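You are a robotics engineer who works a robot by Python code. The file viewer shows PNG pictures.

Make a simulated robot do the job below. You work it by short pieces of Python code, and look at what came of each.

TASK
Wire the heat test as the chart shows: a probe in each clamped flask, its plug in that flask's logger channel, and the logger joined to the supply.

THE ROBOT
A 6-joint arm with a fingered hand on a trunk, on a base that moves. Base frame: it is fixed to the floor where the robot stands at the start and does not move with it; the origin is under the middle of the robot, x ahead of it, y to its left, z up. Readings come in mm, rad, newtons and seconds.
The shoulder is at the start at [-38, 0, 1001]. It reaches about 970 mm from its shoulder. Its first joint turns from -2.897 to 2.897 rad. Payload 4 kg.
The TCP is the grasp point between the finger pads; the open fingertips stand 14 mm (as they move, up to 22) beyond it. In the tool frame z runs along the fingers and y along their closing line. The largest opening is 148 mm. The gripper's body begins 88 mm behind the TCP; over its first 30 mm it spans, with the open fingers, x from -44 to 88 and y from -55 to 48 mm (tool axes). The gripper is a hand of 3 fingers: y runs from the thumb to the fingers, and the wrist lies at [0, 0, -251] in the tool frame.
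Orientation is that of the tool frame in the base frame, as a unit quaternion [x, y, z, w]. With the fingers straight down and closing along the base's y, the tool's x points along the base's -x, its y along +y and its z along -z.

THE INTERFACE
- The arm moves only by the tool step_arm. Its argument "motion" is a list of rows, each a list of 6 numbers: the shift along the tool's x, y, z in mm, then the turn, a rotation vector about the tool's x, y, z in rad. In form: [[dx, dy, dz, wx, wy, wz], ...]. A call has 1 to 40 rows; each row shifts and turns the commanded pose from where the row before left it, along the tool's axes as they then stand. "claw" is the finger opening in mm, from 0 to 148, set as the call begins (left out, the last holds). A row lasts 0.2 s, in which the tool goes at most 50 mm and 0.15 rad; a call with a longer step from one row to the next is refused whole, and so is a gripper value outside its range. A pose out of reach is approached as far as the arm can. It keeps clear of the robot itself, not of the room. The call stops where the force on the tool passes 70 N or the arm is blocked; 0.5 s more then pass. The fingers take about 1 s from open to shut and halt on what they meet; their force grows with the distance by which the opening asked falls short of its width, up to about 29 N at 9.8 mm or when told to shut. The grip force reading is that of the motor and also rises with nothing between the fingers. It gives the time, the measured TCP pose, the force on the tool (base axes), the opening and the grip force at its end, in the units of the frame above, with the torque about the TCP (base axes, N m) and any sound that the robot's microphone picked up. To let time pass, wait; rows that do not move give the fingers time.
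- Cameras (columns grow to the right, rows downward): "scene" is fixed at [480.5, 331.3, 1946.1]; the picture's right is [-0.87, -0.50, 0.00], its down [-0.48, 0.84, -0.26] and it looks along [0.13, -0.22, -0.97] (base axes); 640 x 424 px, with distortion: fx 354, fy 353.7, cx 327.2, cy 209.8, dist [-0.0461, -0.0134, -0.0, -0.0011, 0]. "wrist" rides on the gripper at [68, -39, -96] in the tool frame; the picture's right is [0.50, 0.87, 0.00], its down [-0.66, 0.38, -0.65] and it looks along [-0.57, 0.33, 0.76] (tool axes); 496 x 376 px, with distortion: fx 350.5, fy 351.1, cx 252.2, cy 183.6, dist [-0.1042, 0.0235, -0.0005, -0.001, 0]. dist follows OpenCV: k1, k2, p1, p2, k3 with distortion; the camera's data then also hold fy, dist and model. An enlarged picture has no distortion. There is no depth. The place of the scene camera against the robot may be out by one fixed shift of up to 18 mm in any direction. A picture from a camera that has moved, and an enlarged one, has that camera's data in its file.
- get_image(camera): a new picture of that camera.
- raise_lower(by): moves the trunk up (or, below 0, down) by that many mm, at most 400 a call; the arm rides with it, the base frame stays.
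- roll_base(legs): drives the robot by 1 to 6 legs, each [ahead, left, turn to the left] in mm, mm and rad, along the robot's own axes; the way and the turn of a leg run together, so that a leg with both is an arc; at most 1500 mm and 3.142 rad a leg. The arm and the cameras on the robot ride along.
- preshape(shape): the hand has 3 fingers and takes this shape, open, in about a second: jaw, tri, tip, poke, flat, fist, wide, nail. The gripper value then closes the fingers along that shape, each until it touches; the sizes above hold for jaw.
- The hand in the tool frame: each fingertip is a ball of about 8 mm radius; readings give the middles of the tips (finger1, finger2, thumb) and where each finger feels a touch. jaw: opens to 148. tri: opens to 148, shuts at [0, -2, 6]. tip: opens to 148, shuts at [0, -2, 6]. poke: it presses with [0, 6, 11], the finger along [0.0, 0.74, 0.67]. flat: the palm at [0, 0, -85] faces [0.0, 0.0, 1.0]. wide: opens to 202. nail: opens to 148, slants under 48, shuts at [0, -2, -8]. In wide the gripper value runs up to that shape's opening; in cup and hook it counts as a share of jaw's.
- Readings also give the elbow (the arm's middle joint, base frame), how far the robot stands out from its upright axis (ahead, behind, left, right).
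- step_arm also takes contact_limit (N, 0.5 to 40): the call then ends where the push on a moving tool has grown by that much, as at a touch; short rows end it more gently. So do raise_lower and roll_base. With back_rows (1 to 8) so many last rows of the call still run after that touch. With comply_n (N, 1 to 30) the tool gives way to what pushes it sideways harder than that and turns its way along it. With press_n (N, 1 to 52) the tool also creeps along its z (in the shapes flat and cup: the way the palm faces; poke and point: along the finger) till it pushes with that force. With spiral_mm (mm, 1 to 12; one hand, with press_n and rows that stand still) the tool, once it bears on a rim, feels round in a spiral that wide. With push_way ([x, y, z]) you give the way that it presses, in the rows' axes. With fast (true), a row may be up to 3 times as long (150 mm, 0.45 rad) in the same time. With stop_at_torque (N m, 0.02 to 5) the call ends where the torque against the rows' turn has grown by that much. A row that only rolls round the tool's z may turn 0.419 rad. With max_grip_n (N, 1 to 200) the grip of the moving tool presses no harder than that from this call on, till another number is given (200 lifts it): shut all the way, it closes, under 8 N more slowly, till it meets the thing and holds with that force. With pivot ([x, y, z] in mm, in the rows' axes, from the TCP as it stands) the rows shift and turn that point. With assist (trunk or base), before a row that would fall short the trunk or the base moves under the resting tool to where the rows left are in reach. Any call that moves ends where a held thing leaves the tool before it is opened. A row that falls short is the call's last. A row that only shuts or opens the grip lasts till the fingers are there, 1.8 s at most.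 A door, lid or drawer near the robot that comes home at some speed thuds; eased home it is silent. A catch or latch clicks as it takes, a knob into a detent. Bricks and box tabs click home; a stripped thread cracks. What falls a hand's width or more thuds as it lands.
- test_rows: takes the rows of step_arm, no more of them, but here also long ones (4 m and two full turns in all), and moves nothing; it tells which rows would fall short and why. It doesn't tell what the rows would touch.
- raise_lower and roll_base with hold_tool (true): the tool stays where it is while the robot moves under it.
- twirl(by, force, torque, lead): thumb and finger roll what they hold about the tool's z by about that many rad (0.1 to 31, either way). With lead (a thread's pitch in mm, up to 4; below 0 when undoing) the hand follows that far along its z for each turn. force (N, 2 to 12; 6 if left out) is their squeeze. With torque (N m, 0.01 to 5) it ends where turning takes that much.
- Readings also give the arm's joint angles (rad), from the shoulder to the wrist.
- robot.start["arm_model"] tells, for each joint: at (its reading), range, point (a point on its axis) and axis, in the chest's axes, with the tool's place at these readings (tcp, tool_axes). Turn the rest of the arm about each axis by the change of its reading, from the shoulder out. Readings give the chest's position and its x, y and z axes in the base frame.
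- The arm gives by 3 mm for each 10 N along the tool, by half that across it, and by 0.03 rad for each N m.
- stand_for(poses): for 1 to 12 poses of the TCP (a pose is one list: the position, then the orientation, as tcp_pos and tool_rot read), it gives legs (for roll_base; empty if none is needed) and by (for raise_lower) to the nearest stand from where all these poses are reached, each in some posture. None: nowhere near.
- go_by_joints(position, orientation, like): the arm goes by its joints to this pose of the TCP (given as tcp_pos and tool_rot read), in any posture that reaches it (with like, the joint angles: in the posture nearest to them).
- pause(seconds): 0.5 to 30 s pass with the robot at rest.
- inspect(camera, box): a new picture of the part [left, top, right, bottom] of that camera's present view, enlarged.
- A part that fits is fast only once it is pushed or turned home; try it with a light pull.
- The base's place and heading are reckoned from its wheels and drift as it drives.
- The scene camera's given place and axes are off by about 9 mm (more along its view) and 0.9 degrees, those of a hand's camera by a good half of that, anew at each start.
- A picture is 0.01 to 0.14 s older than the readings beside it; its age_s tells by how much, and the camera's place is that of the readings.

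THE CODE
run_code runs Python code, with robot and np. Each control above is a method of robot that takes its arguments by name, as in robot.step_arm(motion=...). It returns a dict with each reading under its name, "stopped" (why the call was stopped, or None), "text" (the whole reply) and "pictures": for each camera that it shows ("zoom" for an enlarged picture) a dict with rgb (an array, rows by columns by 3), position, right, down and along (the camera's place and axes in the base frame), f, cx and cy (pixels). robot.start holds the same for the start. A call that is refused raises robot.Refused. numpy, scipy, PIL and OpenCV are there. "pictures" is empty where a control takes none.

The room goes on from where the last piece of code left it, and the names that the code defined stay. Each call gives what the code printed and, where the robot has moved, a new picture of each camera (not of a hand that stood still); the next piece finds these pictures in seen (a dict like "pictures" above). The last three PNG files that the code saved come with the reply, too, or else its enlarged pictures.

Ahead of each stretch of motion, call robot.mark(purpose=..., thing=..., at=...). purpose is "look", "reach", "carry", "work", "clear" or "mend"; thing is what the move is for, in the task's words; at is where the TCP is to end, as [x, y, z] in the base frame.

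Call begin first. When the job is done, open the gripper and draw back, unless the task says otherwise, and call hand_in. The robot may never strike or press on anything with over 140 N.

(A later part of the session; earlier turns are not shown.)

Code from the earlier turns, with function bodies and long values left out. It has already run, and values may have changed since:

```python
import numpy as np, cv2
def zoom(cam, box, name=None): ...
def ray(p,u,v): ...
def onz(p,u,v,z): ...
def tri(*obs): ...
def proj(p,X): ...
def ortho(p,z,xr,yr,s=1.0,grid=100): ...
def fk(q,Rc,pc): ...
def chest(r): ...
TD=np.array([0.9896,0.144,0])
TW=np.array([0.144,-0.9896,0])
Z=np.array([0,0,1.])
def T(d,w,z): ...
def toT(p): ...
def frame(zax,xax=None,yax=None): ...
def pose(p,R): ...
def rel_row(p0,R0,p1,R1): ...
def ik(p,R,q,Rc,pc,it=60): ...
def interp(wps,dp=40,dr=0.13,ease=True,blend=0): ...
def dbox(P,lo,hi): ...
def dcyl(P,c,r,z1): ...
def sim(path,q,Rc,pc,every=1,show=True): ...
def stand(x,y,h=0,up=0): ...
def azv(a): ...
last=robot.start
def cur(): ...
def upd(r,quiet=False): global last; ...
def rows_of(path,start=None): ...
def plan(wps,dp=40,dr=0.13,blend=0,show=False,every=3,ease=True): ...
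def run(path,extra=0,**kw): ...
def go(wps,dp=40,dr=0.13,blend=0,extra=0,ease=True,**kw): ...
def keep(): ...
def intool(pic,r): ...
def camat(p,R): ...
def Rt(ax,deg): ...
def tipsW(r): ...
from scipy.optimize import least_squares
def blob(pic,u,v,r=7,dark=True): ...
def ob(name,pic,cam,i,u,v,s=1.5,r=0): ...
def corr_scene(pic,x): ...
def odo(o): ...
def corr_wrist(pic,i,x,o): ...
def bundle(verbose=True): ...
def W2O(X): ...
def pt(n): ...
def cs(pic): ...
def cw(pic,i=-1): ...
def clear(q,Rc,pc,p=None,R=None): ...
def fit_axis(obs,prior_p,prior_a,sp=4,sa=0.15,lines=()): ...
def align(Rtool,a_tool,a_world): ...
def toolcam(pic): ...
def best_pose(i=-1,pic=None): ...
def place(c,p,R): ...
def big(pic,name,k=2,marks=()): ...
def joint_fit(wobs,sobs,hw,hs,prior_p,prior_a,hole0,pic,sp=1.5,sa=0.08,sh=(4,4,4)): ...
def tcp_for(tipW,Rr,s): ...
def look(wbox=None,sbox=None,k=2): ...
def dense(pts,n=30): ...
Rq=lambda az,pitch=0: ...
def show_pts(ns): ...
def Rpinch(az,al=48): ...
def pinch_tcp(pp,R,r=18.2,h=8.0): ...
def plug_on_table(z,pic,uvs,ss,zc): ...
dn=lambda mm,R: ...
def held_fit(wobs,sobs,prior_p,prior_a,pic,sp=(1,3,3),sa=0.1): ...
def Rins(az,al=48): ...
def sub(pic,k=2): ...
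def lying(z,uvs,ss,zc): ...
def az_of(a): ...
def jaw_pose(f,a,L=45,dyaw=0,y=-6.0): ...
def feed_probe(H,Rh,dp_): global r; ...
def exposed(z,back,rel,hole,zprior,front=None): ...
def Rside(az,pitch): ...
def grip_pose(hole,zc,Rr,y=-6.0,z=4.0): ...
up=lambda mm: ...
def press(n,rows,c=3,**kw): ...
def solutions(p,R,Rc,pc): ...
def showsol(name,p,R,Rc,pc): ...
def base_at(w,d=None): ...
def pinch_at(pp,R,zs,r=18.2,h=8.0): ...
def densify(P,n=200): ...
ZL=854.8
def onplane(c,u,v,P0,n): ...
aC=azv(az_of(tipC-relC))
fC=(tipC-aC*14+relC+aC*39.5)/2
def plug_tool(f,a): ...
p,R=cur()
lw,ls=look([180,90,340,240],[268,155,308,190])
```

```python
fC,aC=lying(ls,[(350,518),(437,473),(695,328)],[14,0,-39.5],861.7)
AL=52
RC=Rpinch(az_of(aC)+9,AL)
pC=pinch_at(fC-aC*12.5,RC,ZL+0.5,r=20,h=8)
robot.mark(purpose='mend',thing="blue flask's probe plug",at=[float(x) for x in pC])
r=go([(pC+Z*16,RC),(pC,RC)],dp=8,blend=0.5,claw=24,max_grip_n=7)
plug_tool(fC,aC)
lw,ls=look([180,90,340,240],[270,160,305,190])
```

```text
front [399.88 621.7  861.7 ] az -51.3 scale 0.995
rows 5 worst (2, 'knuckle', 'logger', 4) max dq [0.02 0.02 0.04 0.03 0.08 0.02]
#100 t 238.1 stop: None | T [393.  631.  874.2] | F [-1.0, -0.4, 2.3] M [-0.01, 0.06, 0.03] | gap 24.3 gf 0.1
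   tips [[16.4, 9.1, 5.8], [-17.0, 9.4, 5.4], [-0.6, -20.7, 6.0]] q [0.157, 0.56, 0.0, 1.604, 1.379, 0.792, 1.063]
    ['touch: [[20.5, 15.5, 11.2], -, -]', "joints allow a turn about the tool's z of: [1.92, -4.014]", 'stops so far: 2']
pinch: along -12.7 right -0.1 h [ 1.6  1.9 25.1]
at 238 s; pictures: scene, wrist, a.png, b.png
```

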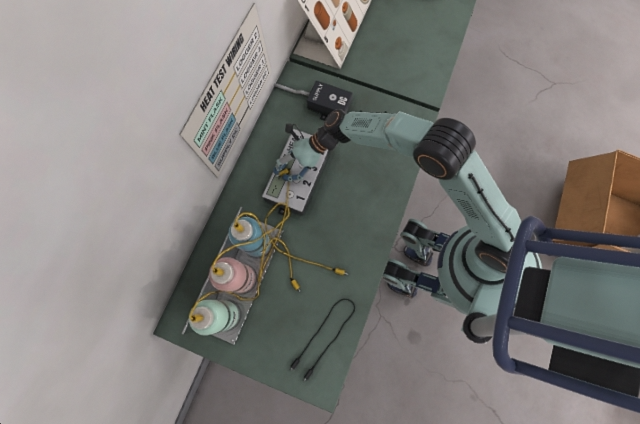

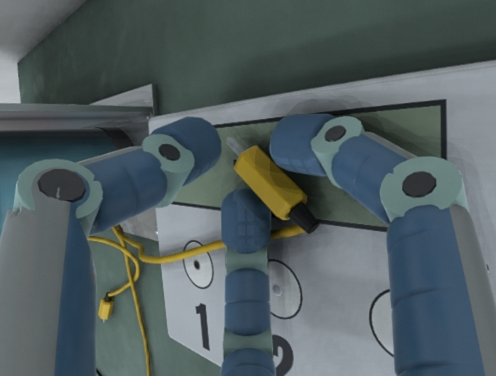

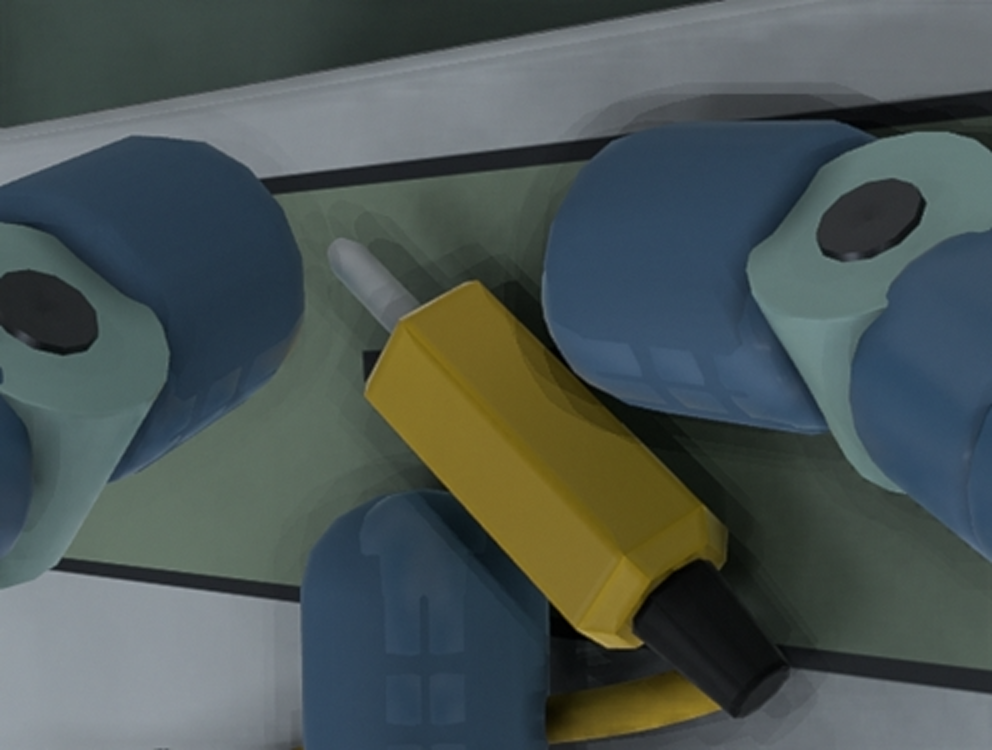

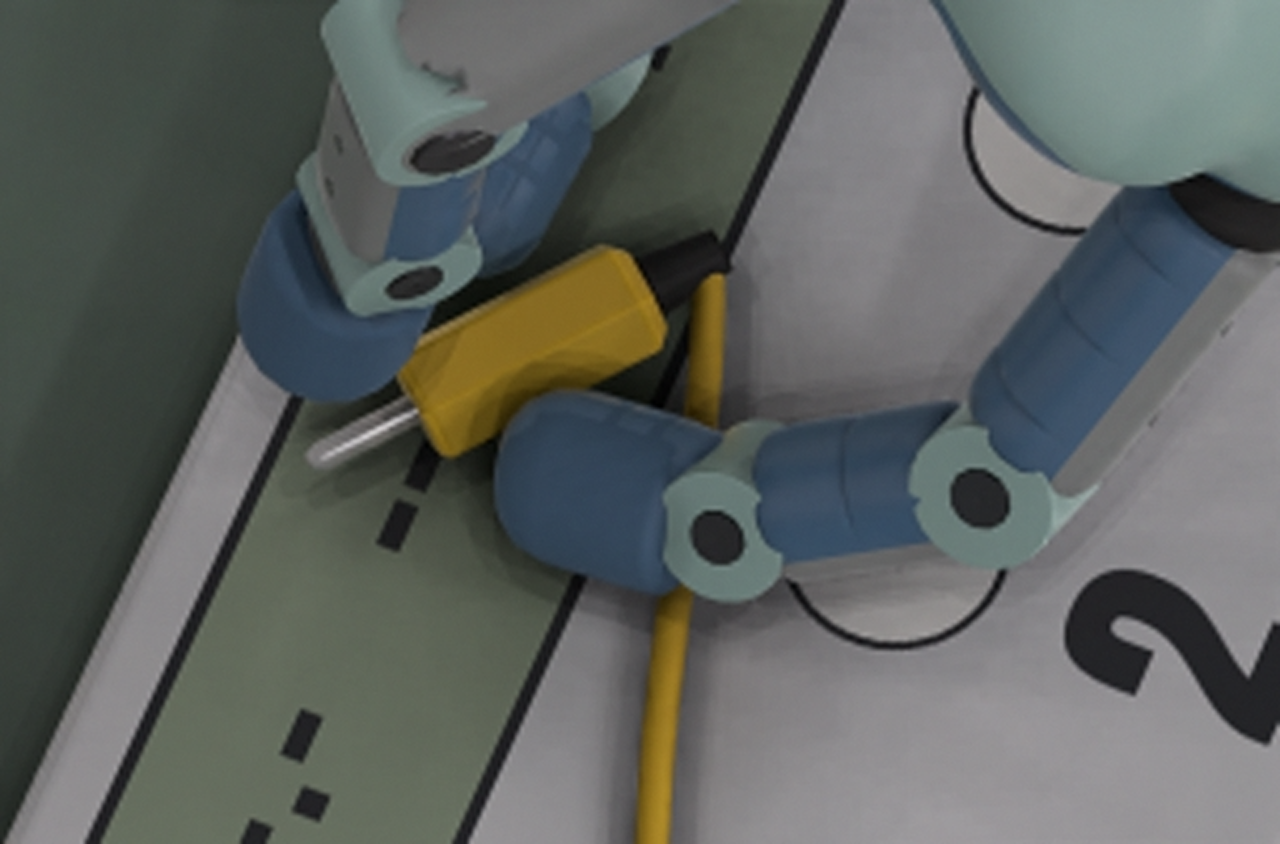

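```python
p,R=cur()
r=run([(p-Z*3,R),(p-Z*5.5-aC*0.7,R),(p-Z*7.5-aC*1.5,R)],extra=4,claw=10,max_grip_n=7)
plug_tool(fC,aC)
lw,=look([180,90,340,240])
```

```text
#101 t 239.6 stop: None | T [391.2 633.  868.7] | F [-0.4, 0.7, 7.7] M [0.04, 0.04, 0.0] | gap 13.1 gf 7.1
   tips [[11.7, 2.1, 4.1], [-13.7, 2.4, 3.6], [-0.5, -10.2, 3.7]] q [0.162, 0.569, 0.0, 1.613, 1.398, 0.794, 1.037]
    ['mean force: [-0.28, 0.22, 7.8]', 'touch: [[7.2, 4.5, 4.3], [-8.8, 3.6, 7.2], [-0.2, -5.6, 7.8]]', "joints allow a turn about the tool's z of: [1.92, -4.014]", 'stops so far: 2']
pinch: along -12.5 right -0.4 h [ 2.8  3.  12.8]
at 240 s; pictures: scene, wrist, a.png
```

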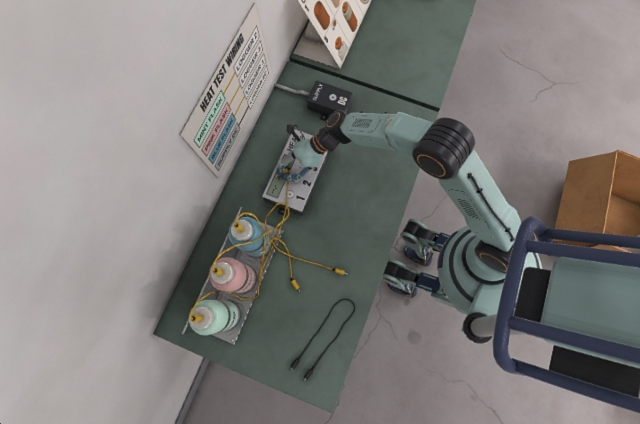

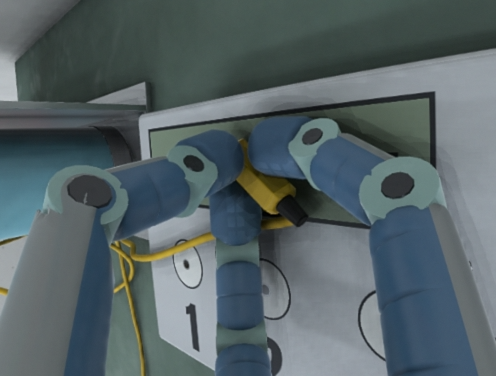

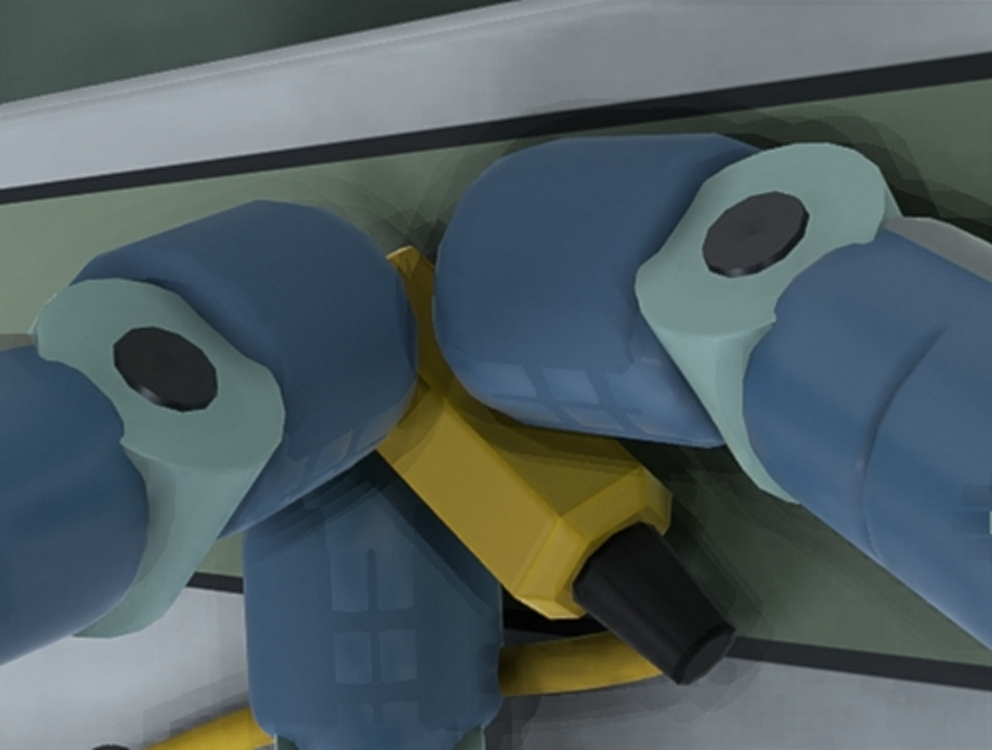

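```python
p,R=cur()
robot.mark(purpose='carry',thing="blue flask's probe plug",at=[float(x) for x in pt('ch1')+Z*25])
r=run([(p+Z*4,R),(p+Z*10,R),(p+Z*20,R),(p+Z*30,R)])
lw,ls=look([180,90,340,240],[268,155,308,190])
```

```text
#102 t 241.0 stop: stopped in row 4: the held thing left the tool; the commanded pose is now the measured one | T [392.8 632.6 880.9] | F [0.2, 0.3, 0.0] M [-0.02, -0.01, 0.01] | gap 9.7 gf 0.0
   tips [[12.8, 7.8, 6.0], [-11.3, 8.5, 6.6], [0.3, -12.3, 6.2]] q [0.161, 0.546, 0.0, 1.609, 1.37, 0.798, 1.075]
    ["joints allow a turn about the tool's z of: [1.92, -4.014]", 'stops so far: 2', 'stopped in row 4: the held thing left the tool; the commanded pose is now the measured one']
at 241 s; pictures: scene, wrist, a.png, b.png
```

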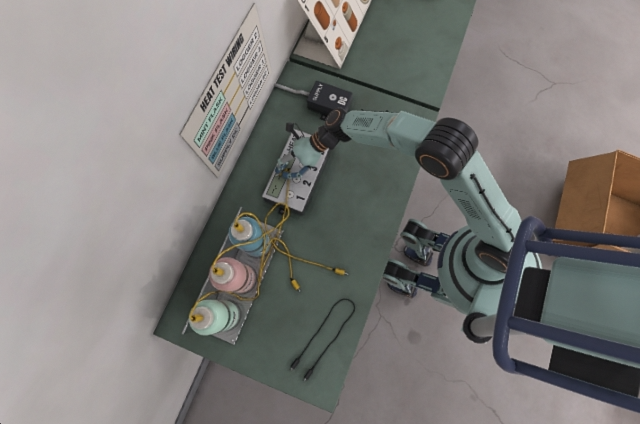

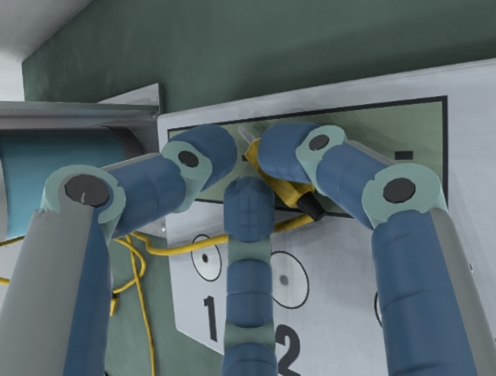

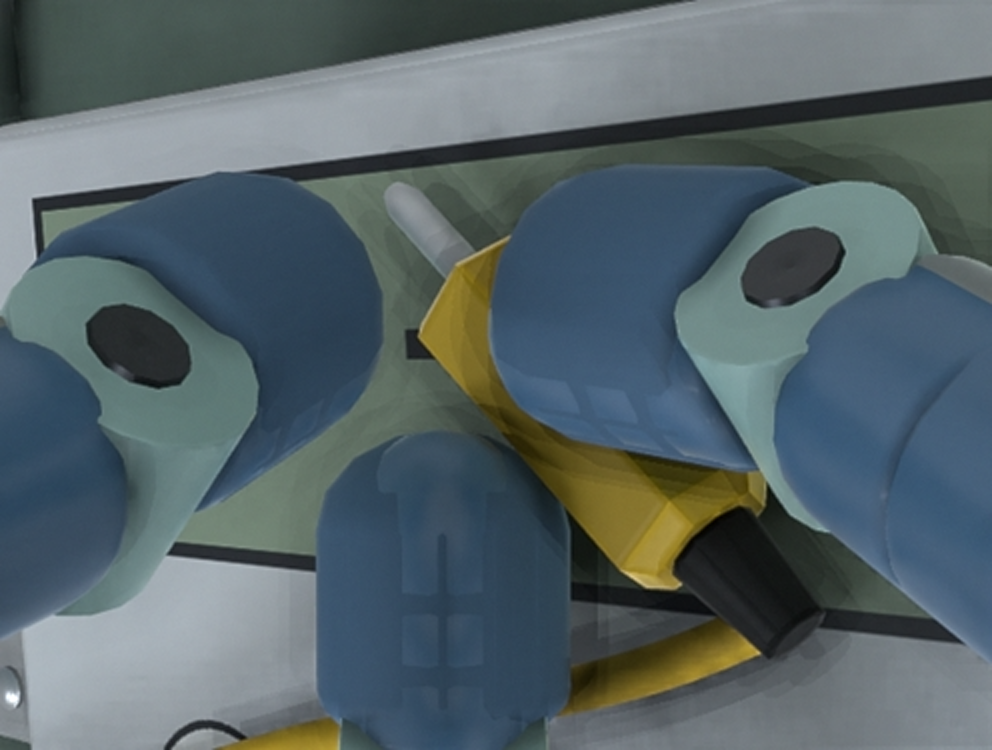

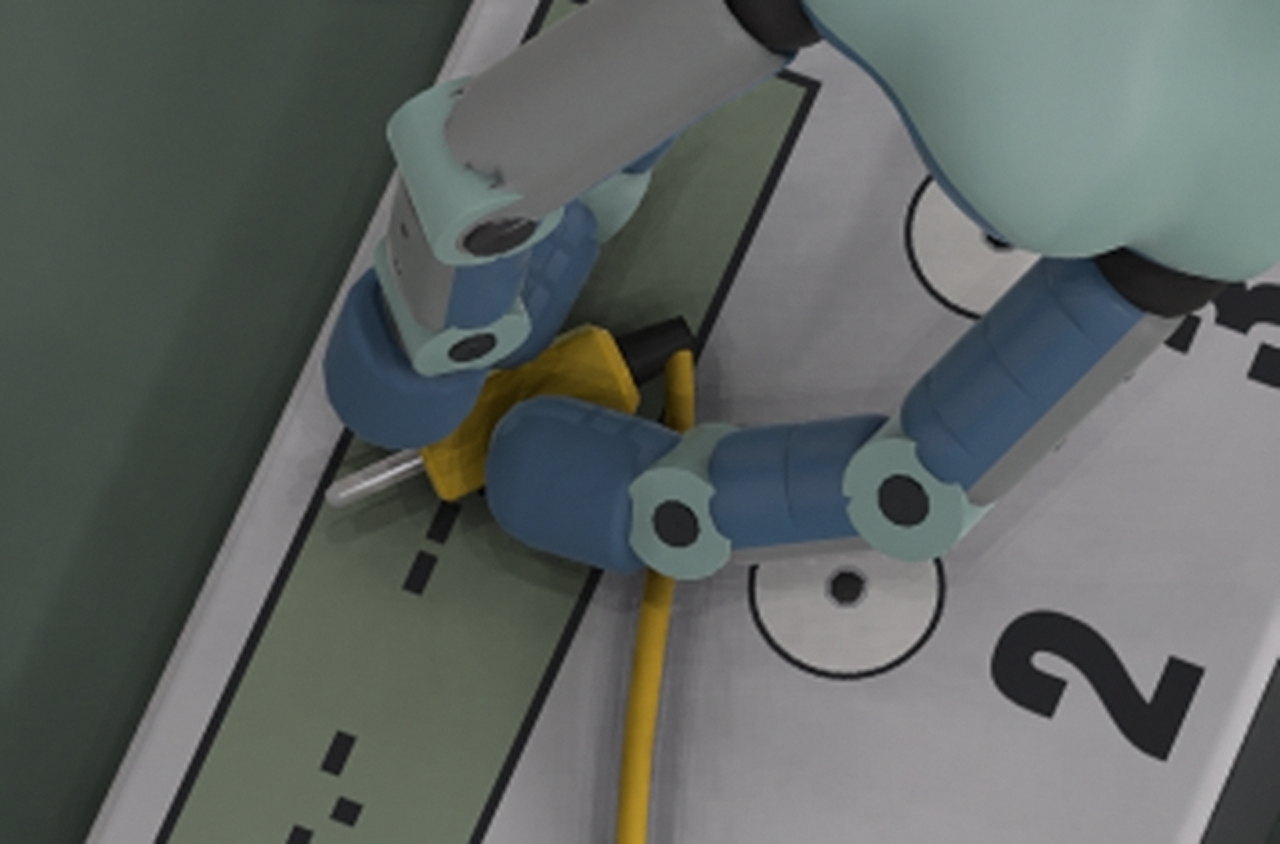

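```python
fC,aC=lying(ls,[(330,497),(425,460),(688,331)],[14,0,-39.5],861.5)
cS=cs(ls)
cp=np.array([onz(cS,u,v,z_) for u,v,z_ in ((680,360,860.5),(680,420,862),(657,600,863.5),(640,740,863.5),(632,840,863))])
print(toT(cp[0]),toT(cp[2]),toT(cp[4]),az_of(cp[2]-cp[0]))
relC=fC-aC*39.5
cdir=azv(az_of(cp[2]-cp[0]))
def Rdown(yaz): return frame(-Z,yax=azv(yaz))
RV=Rdown(az_of(-cdir)+90-8)
gC=cp[0]+cdir*29
pV=np.array([gC[0],gC[1],ZL+65])
print(toT(gC),az_of(RV[:,1]))
p,R=cur()
robot.mark(purpose='mend',thing="blue flask's probe plug",at=[float(x) for x in pV-Z*60])
path=plan([(p+Z*22,R),(pV,RV)],dp=25,dr=0.14,blend=1,show=True)
```

```text
front [402.59 622.9  861.5 ] az -47.2 scale 0.992
[375.71 647.94 860.5 ] [365.12 614.21 863.5 ] [355.76 581.98 863.  ] -107.4358358156467
[367.02 620.28 860.5 ] 154.56416418435333
0 [393. 633. 892.] [0.16 0.53 1.61 1.35 0.8  1.1 ] (19, 'knuckle', 'logger')  
3 [384. 628. 909.] [0.07 0.46 1.5  0.74 0.73 1.81] (43, 'knuckle', 'logger')  
6 [373. 623. 916.] [-0.06  0.53  1.23  0.16  1.02  2.47] (60, 'knuckle', 'logger')  
9 [367. 620. 920.] [-0.12  0.65  0.98 -0.03  1.31  2.68] (71, 'knuckle', 'logger')  
rows 10 worst (19, 'knuckle', 'logger', 0) max dq [0.04 0.06 0.12 0.25 0.15 0.28]
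at 241 s; pictures: none, as the robot has not moved
```

```python
r=run(path,claw=60)
r=upd(robot.preshape(shape='nail'))
p,R=cur()
r=go([(p-Z*30,R)],dp=12,claw=24,extra=2)
lw,ls=look([100,60,400,290],[255,145,325,205])
```

```text
#103 t 243.7 stop: None | T [366.5 621.1 919.6] | F [-0.4, 0.0, -0.2] M [0.02, 0.01, 0.05] | gap 59.7 gf 0.0
   tips [[32.9, 18.5, 5.6], [-32.8, 19.0, 6.2], [0.0, -38.3, 5.5]] q [-0.127, 0.648, 0.0, 0.983, -0.033, 1.319, 2.686]
    ["joints allow a turn about the tool's z of: [0.175, -5.585]", 'stops so far: 2']
#104 t 244.6 stop: None | T [366.4 621.  919.4] | F [0.3, -0.5, 1.0] M [0.03, 0.01, -0.02] | gap 140.9 gf 0.1
   tips [[70.4, 40.6, 6.7], [-69.5, 39.7, 5.8], [0.4, -81.3, 7.2]] q [-0.127, 0.648, 0.0, 0.983, -0.031, 1.318, 2.686]
    ['stops so far: 2']
rows 4 worst (40, 'knuckle', 'logger', 3) max dq [0.   0.01 0.02 0.   0.02 0.  ]
#105 t 246.4 stop: None | T [366.1 619.6 889.9] | F [-0.4, -0.8, -0.5] M [-0.03, -0.04, 0.0] | gap 50.8 gf 0.1
   tips [[24.9, 13.9, -8.9], [-22.4, 14.1, -8.6], [-0.5, -39.4, 0.9]] q [-0.127, 0.668, 0.0, 1.031, -0.031, 1.248, 2.686]
    ['mean force: [0.25, -0.1, -0.27]', "joints allow a turn about the tool's z of: [0.175, -5.585]", 'stops so far: 2']
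at 247 s; pictures: scene, wrist, a.png, b.png
```

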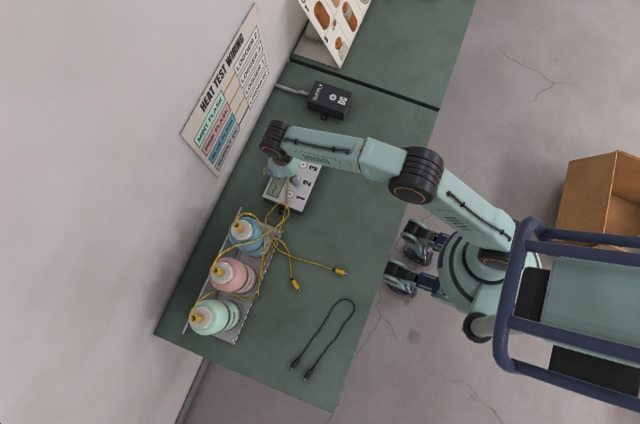

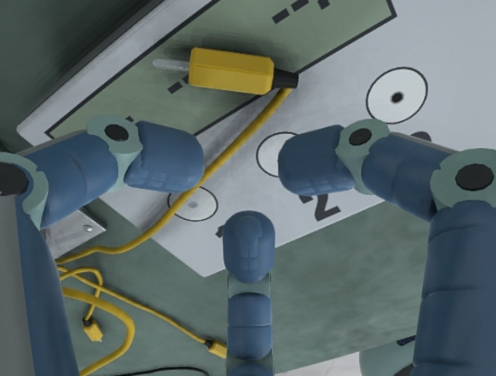

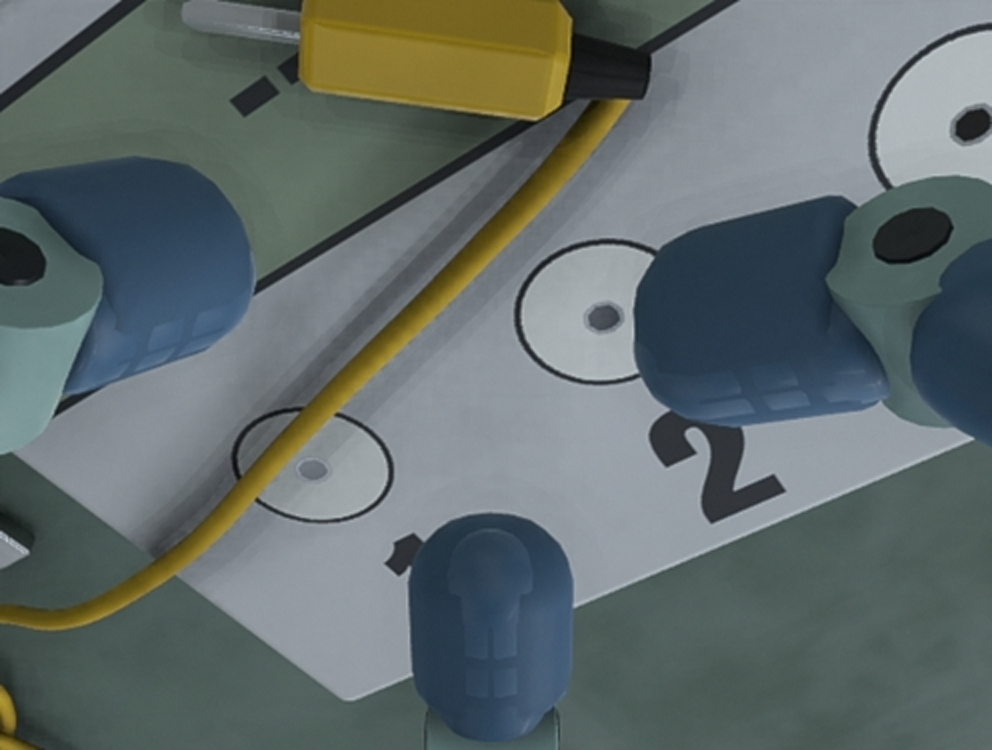

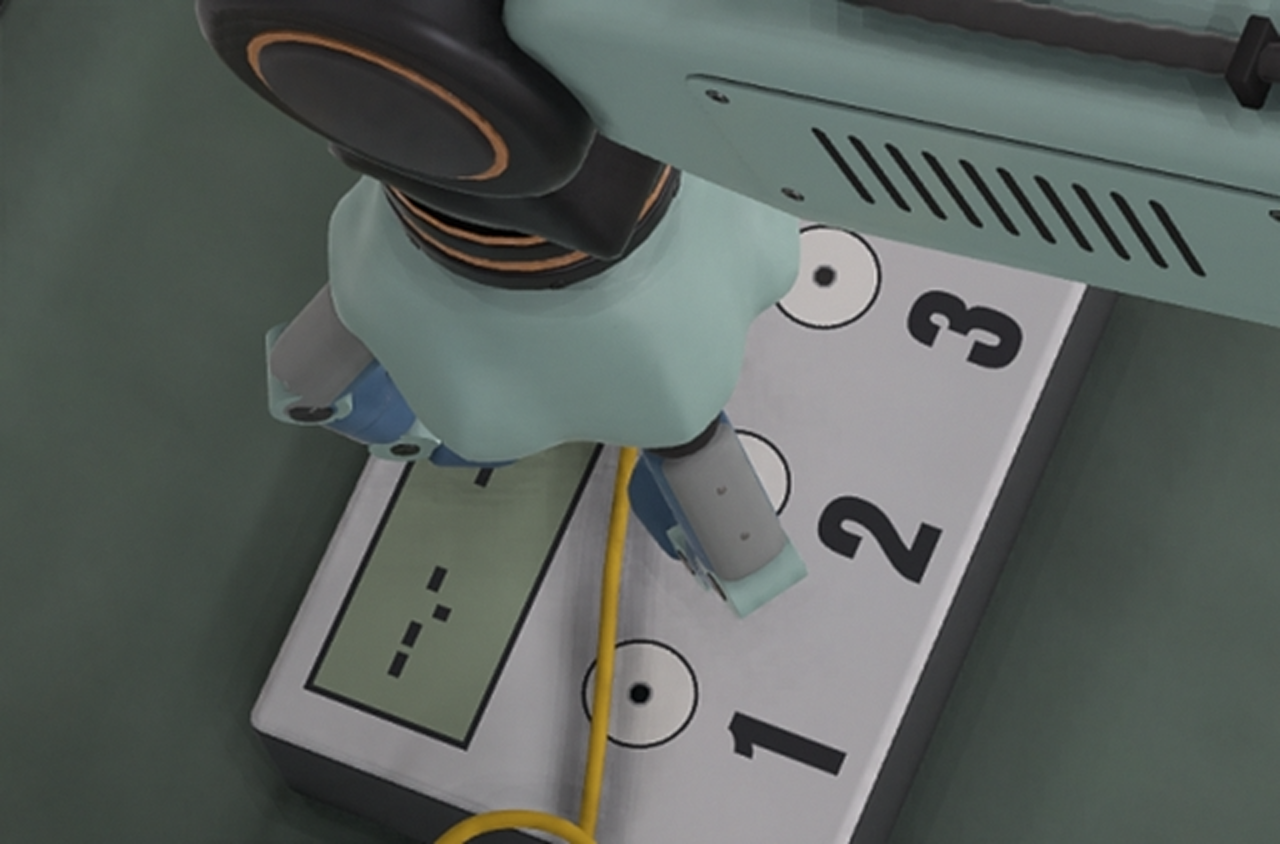

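```python
z105,z105s=look([100,20,400,250],[255,145,325,205])
```

```text
at 247 s; pictures: a.png, b.png
```

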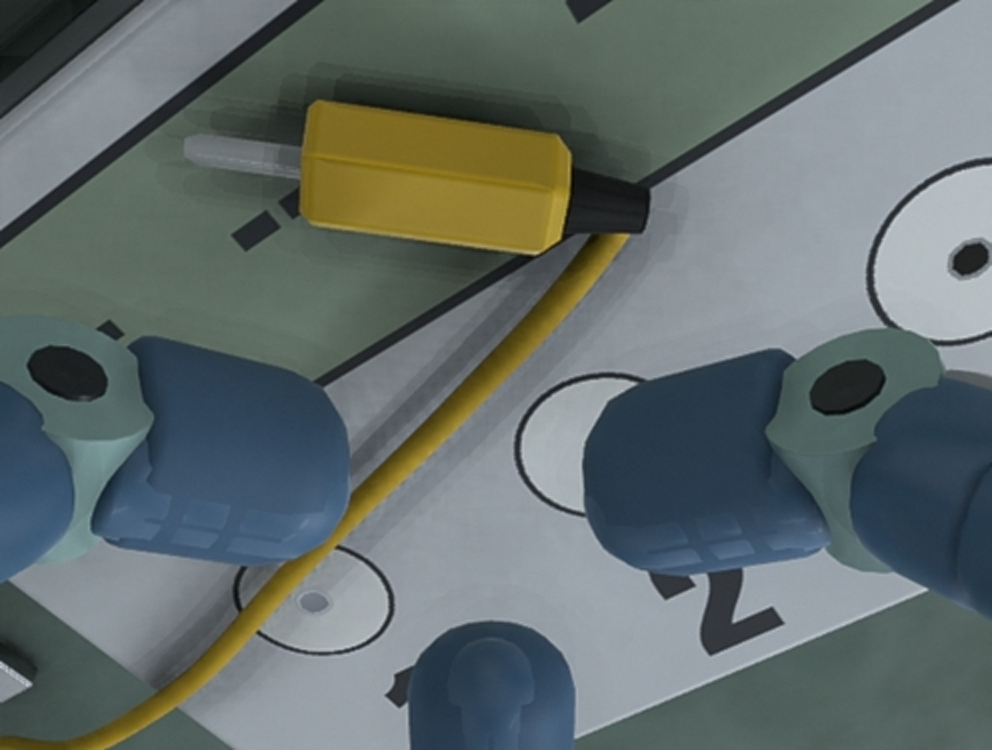

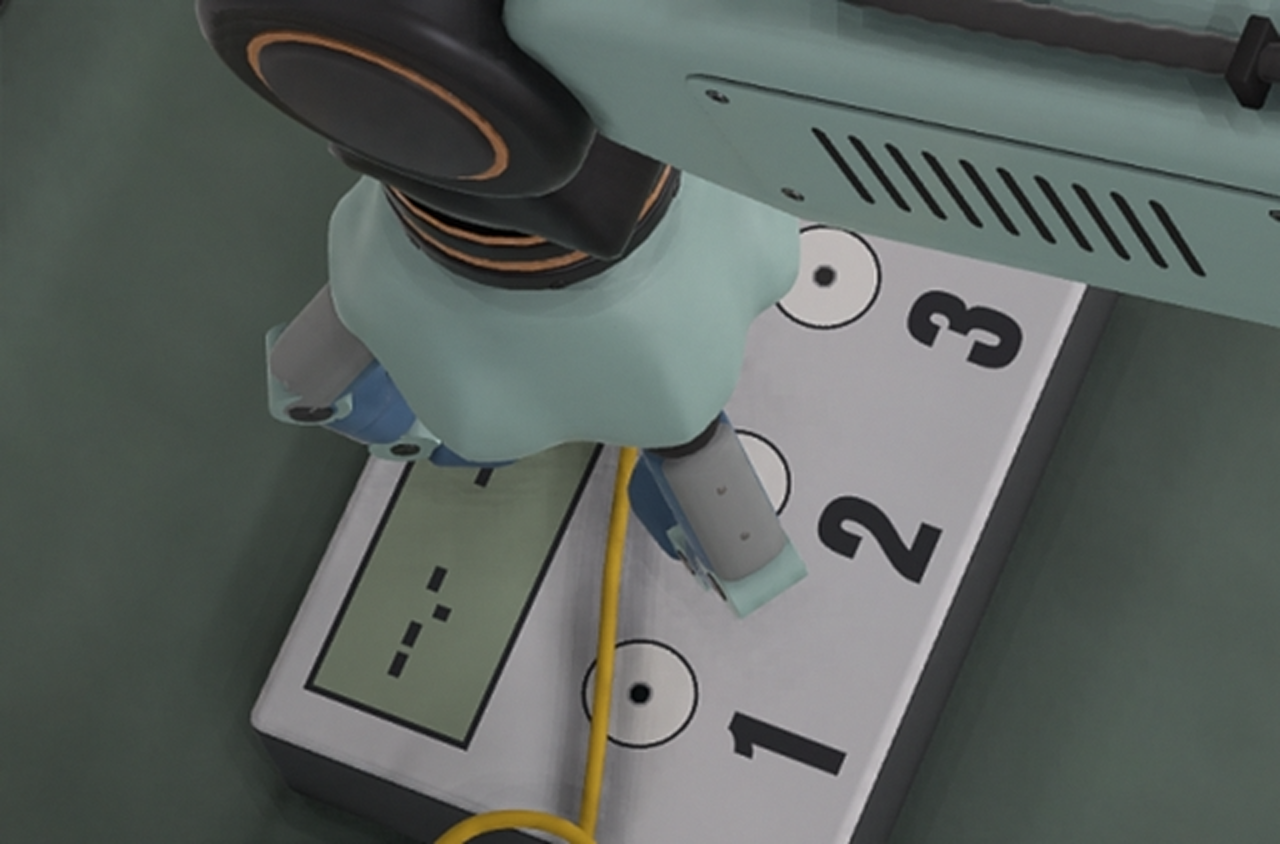

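```python
ob('ch1',z105,'w',105,314,602,2);ob('ch3',z105,'w',105,969,259,2)
bundle(False);show_pts(['ch1','ch2','ch3'])
cW=cw(z105,105);cS=cs(z105s)
Wd=densify(np.array([[612,243],[545,318],[480,388],[410,455],[350,515],[280,585],[225,650],[170,695]],float))
for u,v in ((628,455),(618,530),(610,620),(603,700),(594,790)):
    best=min(((tri((cS,u,v),(cW,a,b))) for a,b in Wd),key=lambda t:t[1][0]);print(toT(best[0]).round(1),best[1])
rel=onz(cW,647,210,861.3);tp=onz(cW,184,148,861.7);print(toT(rel),toT(tp),np.linalg.norm(rel-tp))
for uv in ((545,318),(480,388),(410,455)): X=onz(cW,*uv,863);print(toT(X).round(1),np.linalg.norm(X-rel).round(1))
```

```text
rms 0.5905995588679229 scene [-1.11 -1.65 -8.62] [ 0.04 -0.08  0.62] wrist [ 3.28 -0.14  0.28] [-0.58 -0.02  0.15] +- [0.41 0.43 0.49] odo [[ 9.81  0.62  0.9 ]
 [12.78  8.63  1.8 ]
 [10.8  13.87  1.79]]
ch1 [344.8 572.7 856.1]
ch2 [344.1 627.7 855.7]
ch3 [342.8 681.7 856.2]
[367.1 622.9 863.5] [0.0, 0.0]
[362.6 605.6 862.6] [0.1, 0.1]
[356.6 585.4 860.8] [0.1, 0.1]
[351.1 567.3 860. ] [0.1, 0.1]
[345.3 547.  859.1] [0.0, 0.0]
[374.63 651.74 861.3 ] [411.57 612.4  861.7 ] 53.963265075231945
[370.3 634.3 863. ] 18.1
[366.5 621.5 863. ] 31.3
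[363.1 607.3 863. ] 46.0
at 247 s; pictures: none, as the robot has not moved
```

```python
gC=T(364.9,614.8,0)
p,R=cur()
RV=Rdown(az_of(T(370.3,634.3,0)-T(363.1,607.3,0))+90-6)
pV=np.array([gC[0],gC[1],0])-RV@np.array([0,-4.2,0]);pV[2]=858
r=go([(pV+Z*14,RV),(pV,RV)],dp=10,blend=0.5,claw=20,max_grip_n=10)
r=go([(pV-Z*8,RV)],dp=2,ease=False,contact_limit=2.5)
print(tipsW(last)[:,2].round(1))
lw,=look([160,100,360,260])
```

```text
rows 5 worst (9, 'knuckle', 'logger', 4) max dq [0.   0.01 0.03 0.   0.03 0.03]
#106 t 248.2 stop: None | T [361.4 619.1 857.1] | F [0.0, 0.3, 0.7] M [-0.01, -0.04, 0.02] | gap 19.6 gf 0.0
   tips [[15.3, 9.5, -8.0], [-15.5, 8.7, -7.7], [0.6, -18.2, -8.2]] q [-0.127, 0.675, 0.0, 1.115, -0.03, 1.152, 2.77]
    ["joints allow a turn about the tool's z of: [0.175, -5.76]", 'stops so far: 2']
rows 4 worst (1, 'knuckle', 'logger', 3) max dq [0. 0. 0. 0. 0. 0.]
#107 t 249.5 stop: stopped in row 4: the force on the tool changed by as much as was asked; the commanded pose now lies on the row's line, as far along as the tool got | T [361.7 615.6 854.6] | F [0.0, -0.2, 0.3] M [-0.02, -0.02, -0.01] | gap 20.4 gf 0.2
   tips [[15.3, 9.5, -8.0], [-15.1, 9.4, -7.6], [0.6, -18.2, -8.2]] q [-0.131, 0.677, 0.0, 1.121, -0.031, 1.145, 2.772]
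    ['touch: [[15.1, 8.5, 0.2], -, -]', "joints allow a turn about the tool's z of: [0.175, -5.76]", 'stops so far: 2', "stopped in row 4: the force on the tool changed by as much as was asked; the commanded pose now lies on the row's line, as far along as the tool got"]
[862.6 862.1 862.9]
at 249 s; pictures: scene, wrist, a.png
```

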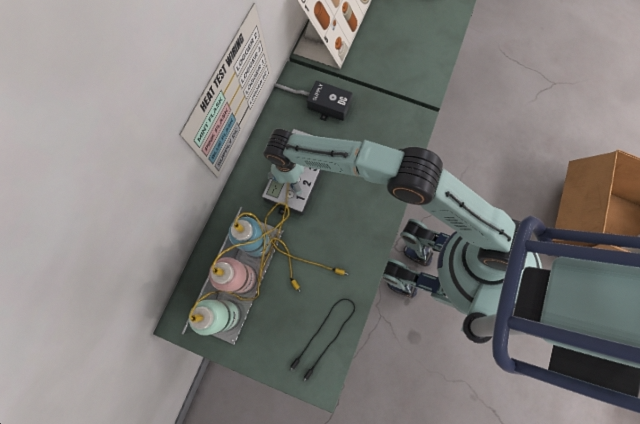

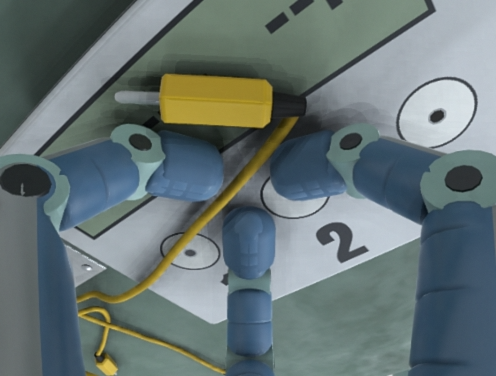

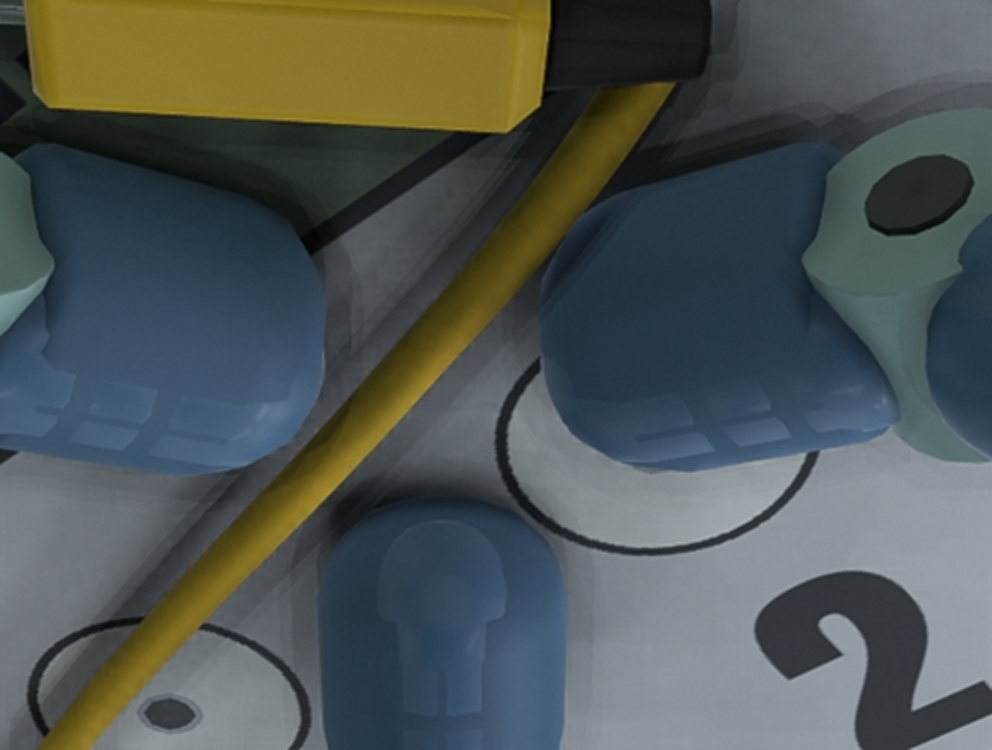

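```python
r=upd(robot.step_arm(motion=[[0]*6]*4,claw=0,max_grip_n=10))
lw,=look([160,100,360,260])
```

```text
#108 t 250.9 stop: None | T [361.5 615.3 855.6] | F [0.2, -0.6, 0.9] M [-0.01, 0.01, 0.02] | gap 0.0 gf 9.9
   tips [[7.2, 4.6, -7.9], [-7.2, 3.2, -8.4], [0.1, -7.2, -8.5]] q [-0.129, 0.677, 0.0, 1.119, -0.024, 1.148, 2.761]
    ['mean force: [-0.15, -0.39, 1.64]', 'touch: [[6.3, 4.9, -0.1], -, -]', "joints allow a turn about the tool's z of: [0.175, -5.76]", 'stops so far: 2']
at 251 s; pictures: scene, wrist, a.png
```

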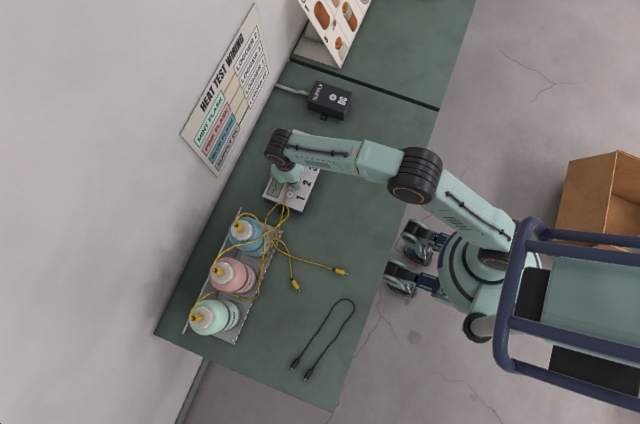

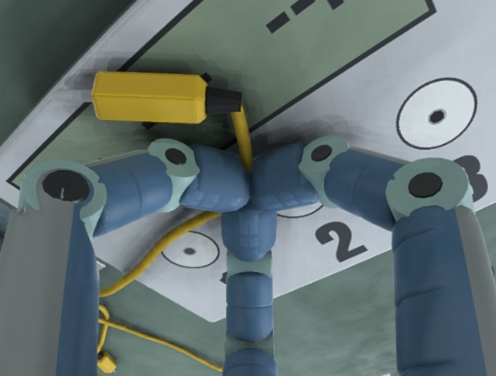

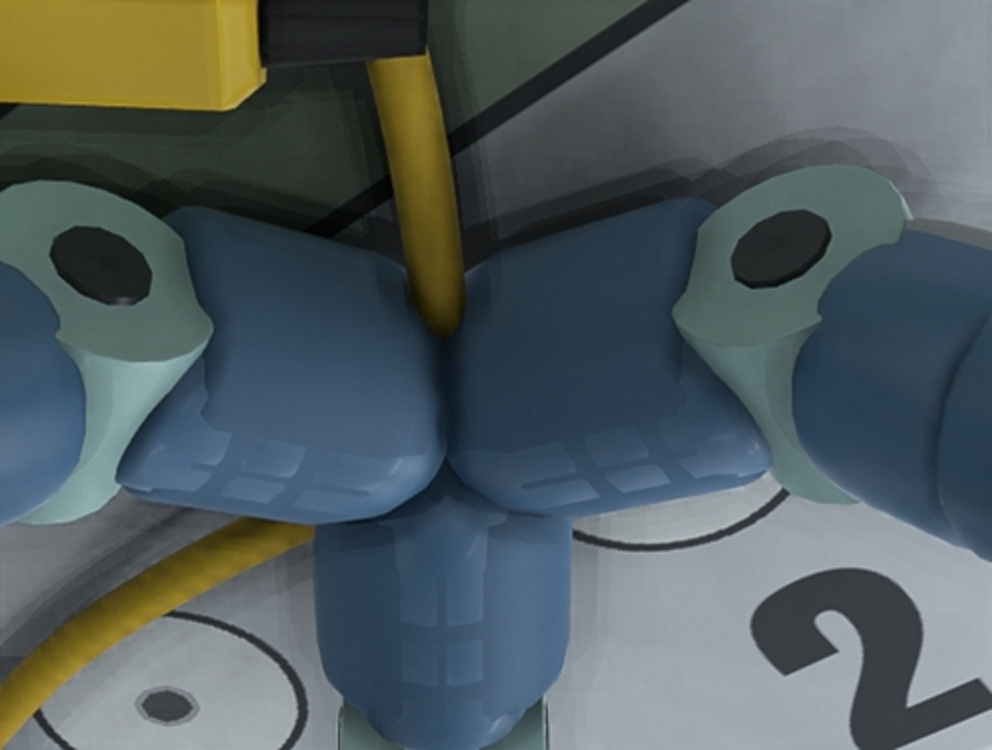

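```python
p,R=cur()
yaz=az_of(R[:,1]);print(yaz)
RH=Rdown(yaz-115)
ex=lambda R:R@np.array([0.866,-0.5,0])
hov=pt('ch1')-ex(RH)*30;hov[2]=pt('ch1')[2]+88
robot.mark(purpose='carry',thing="blue flask's probe plug",at=[float(x) for x in hov-Z*25])
r=run([(p+Z*5,R),(p+Z*14,R),(p+Z*26,R),(p+Z*40,R),(p+Z*55,R),(p+Z*70,R),(p+Z*82,R),(p+Z*88,R)])
lw,=look([100,0,400,230])
```

```text
158.6930959882338
#109 t 253.1 stop: None | T [361.6 616.  942.8] | F [-0.3, 0.0, -0.2] M [-0.01, -0.01, -0.01] | gap 0.0 gf 9.8
   tips [[7.2, 4.6, -7.9], [-5.9, 4.3, -8.3], [0.3, -6.0, -7.8]] q [-0.134, 0.613, 0.0, 0.984, -0.024, 1.346, 2.763]
    ["joints allow a turn about the tool's z of: [0.175, -5.76]", 'stops so far: 2']
at 253 s; pictures: scene, wrist, a.png
```

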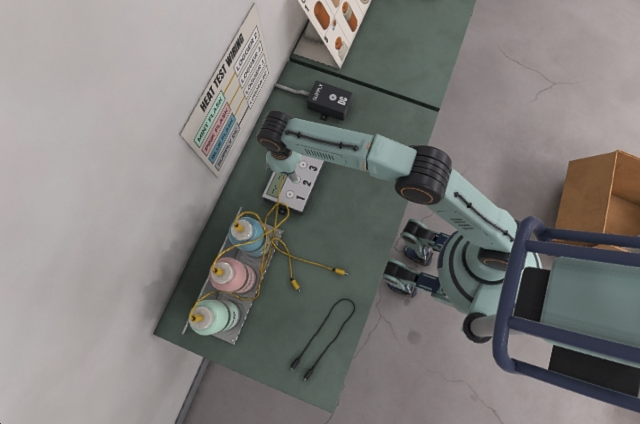

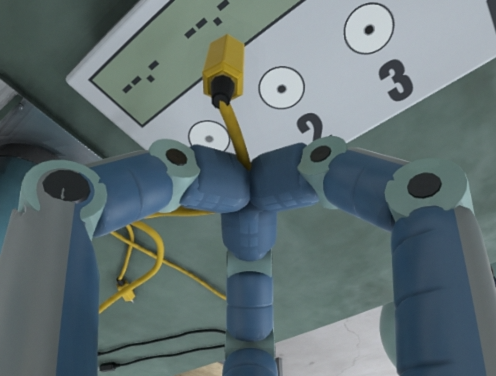

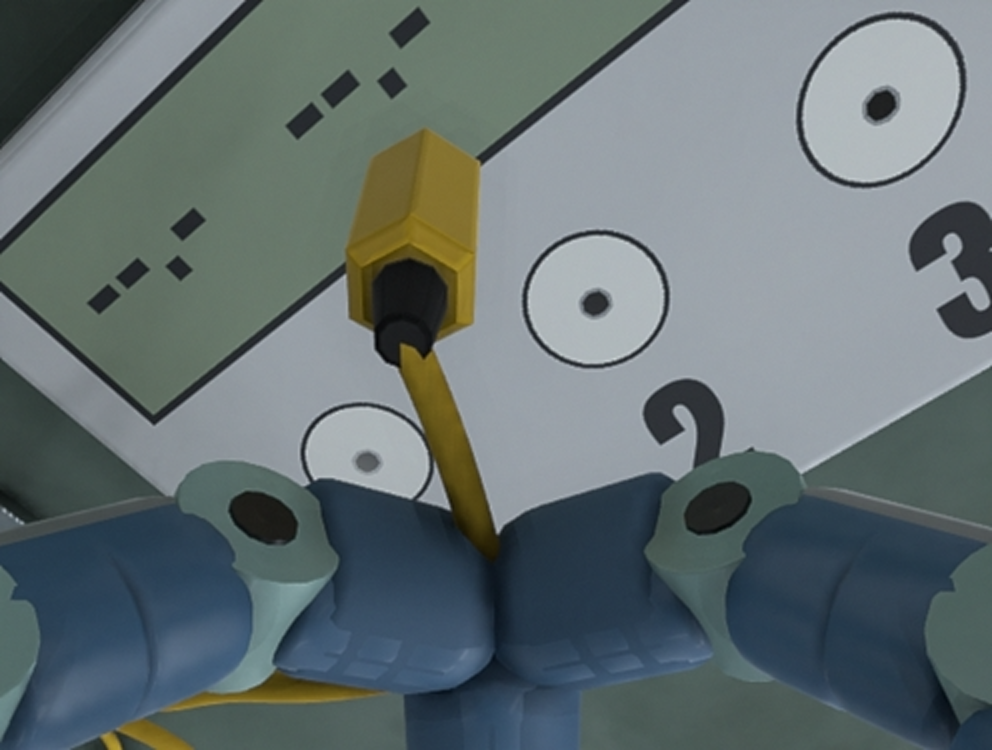

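```python
def plug_pts(x,feat,Rr=7.8):
    a=np.array([x[3],x[4],-1.]);a/=np.linalg.norm(a);e1=np.cross(a,[0,1,0]);e1/=np.linalg.norm(e1);e2=np.cross(a,e1)
    out=[]
    for s,k in feat:
        P=x[:3]+a*s
        if k is not None: ph=x[5]+k*np.pi/3;P=P+Rr*(np.cos(ph)*e1+np.sin(ph)*e2)
        out.append(P)
    return np.array(out),a
def fit_plug(obs,p0,Rr=7.8,tilt=0.3,tip=14):
    """obs: (camera,s,k,u,v,sigma); x = front face centre, lean, spin"""
    best=None
    for ph in np.arange(0,6.28,0.7):
        def res(x):
            P,a=plug_pts(x,[(o[1],o[2]) for o in obs],Rr)
            return np.r_[np.concatenate([(proj(o[0],Pi)[0]-o[3:5])/o[5] for o,Pi in zip(obs,P)]),x[3:5]/tilt]
        s=least_squares(res,np.r_[p0,0,0,ph])
        if best is None or s.cost<best.cost: best=s
    x=best.x;a=plug_pts(x,[])[1];sd=np.sqrt(np.diag(np.linalg.pinv(best.jac.T@best.jac)))
    print('front',toT(x[:3]).round(1),'+-',sd[:3].round(1),'tip',toT(x[:3]+a*tip).round(1),'lean d,w deg',np.degrees([a@TD,a@TW]).round(1),'+-',np.degrees(sd[3:5]).round(1),'rms',np.sqrt(np.mean(best.fun**2)).round(2))
    return x[:3],a
cW=cw(lw)
obs=[(cW,-39.5,None,402,343,2),(cW,-29.5,None,410,289,3),(cW,0,0,427,129,2),(cW,0,-1,372,158,2),(cW,0,1,481,160,2),(cW,-27.5,0,413,214,2),(cW,-27.5,-1,347,252,2),(cW,-27.5,1,477,254,2),(cW,-27.5,-2,349,318,2),(cW,-27.5,2,473,322,2)]
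p,R=cur()
f,a=fit_plug(obs,p+ex(R)*30-Z*45)
print(R.T@(f-a*39.5-p))
```

```text
front [388.9 628.7 899.6] +- [0.3 0.3 1.2] tip [388.8 628.9 885.6] lean d,w deg [-0.5  0.5] +- [0.4 0.4] rms 0.8
[ 21.55 -21.21   3.79]
at 253 s; pictures: none, as the robot has not moved
```

```python
H=pt('ch1');H[2]=855.3
p,R=cur()
d_=H+Z*7-(f+a*14)
r=go([(p+d_*[0.8,0.8,0.3],R),(p+d_,R)],dp=10,blend=1,extra=3)
lw,=look([130,10,330,160])
```

```text
rows 10 worst (70, 'knuckle', 'logger', 9) max dq [0.01 0.02 0.04 0.   0.02 0.01]
#110 t 256.0 stop: None | T [319.1 559.1 919.1] | F [-0.5, -1.0, -0.5] M [0.0, 0.0, 0.02] | gap 0.0 gf 9.7
   tips [[7.2, 4.6, -7.9], [-5.9, 4.3, -8.3], [0.3, -6.0, -7.8]] q [-0.232, 0.496, 0.0, 1.274, -0.047, 1.178, 2.871]
    ['mean force: [-0.15, -0.35, -0.14]', "joints allow a turn about the tool's z of: [0.0, -5.76]", 'stops so far: 2']
at 256 s; pictures: scene, wrist, a.png
```

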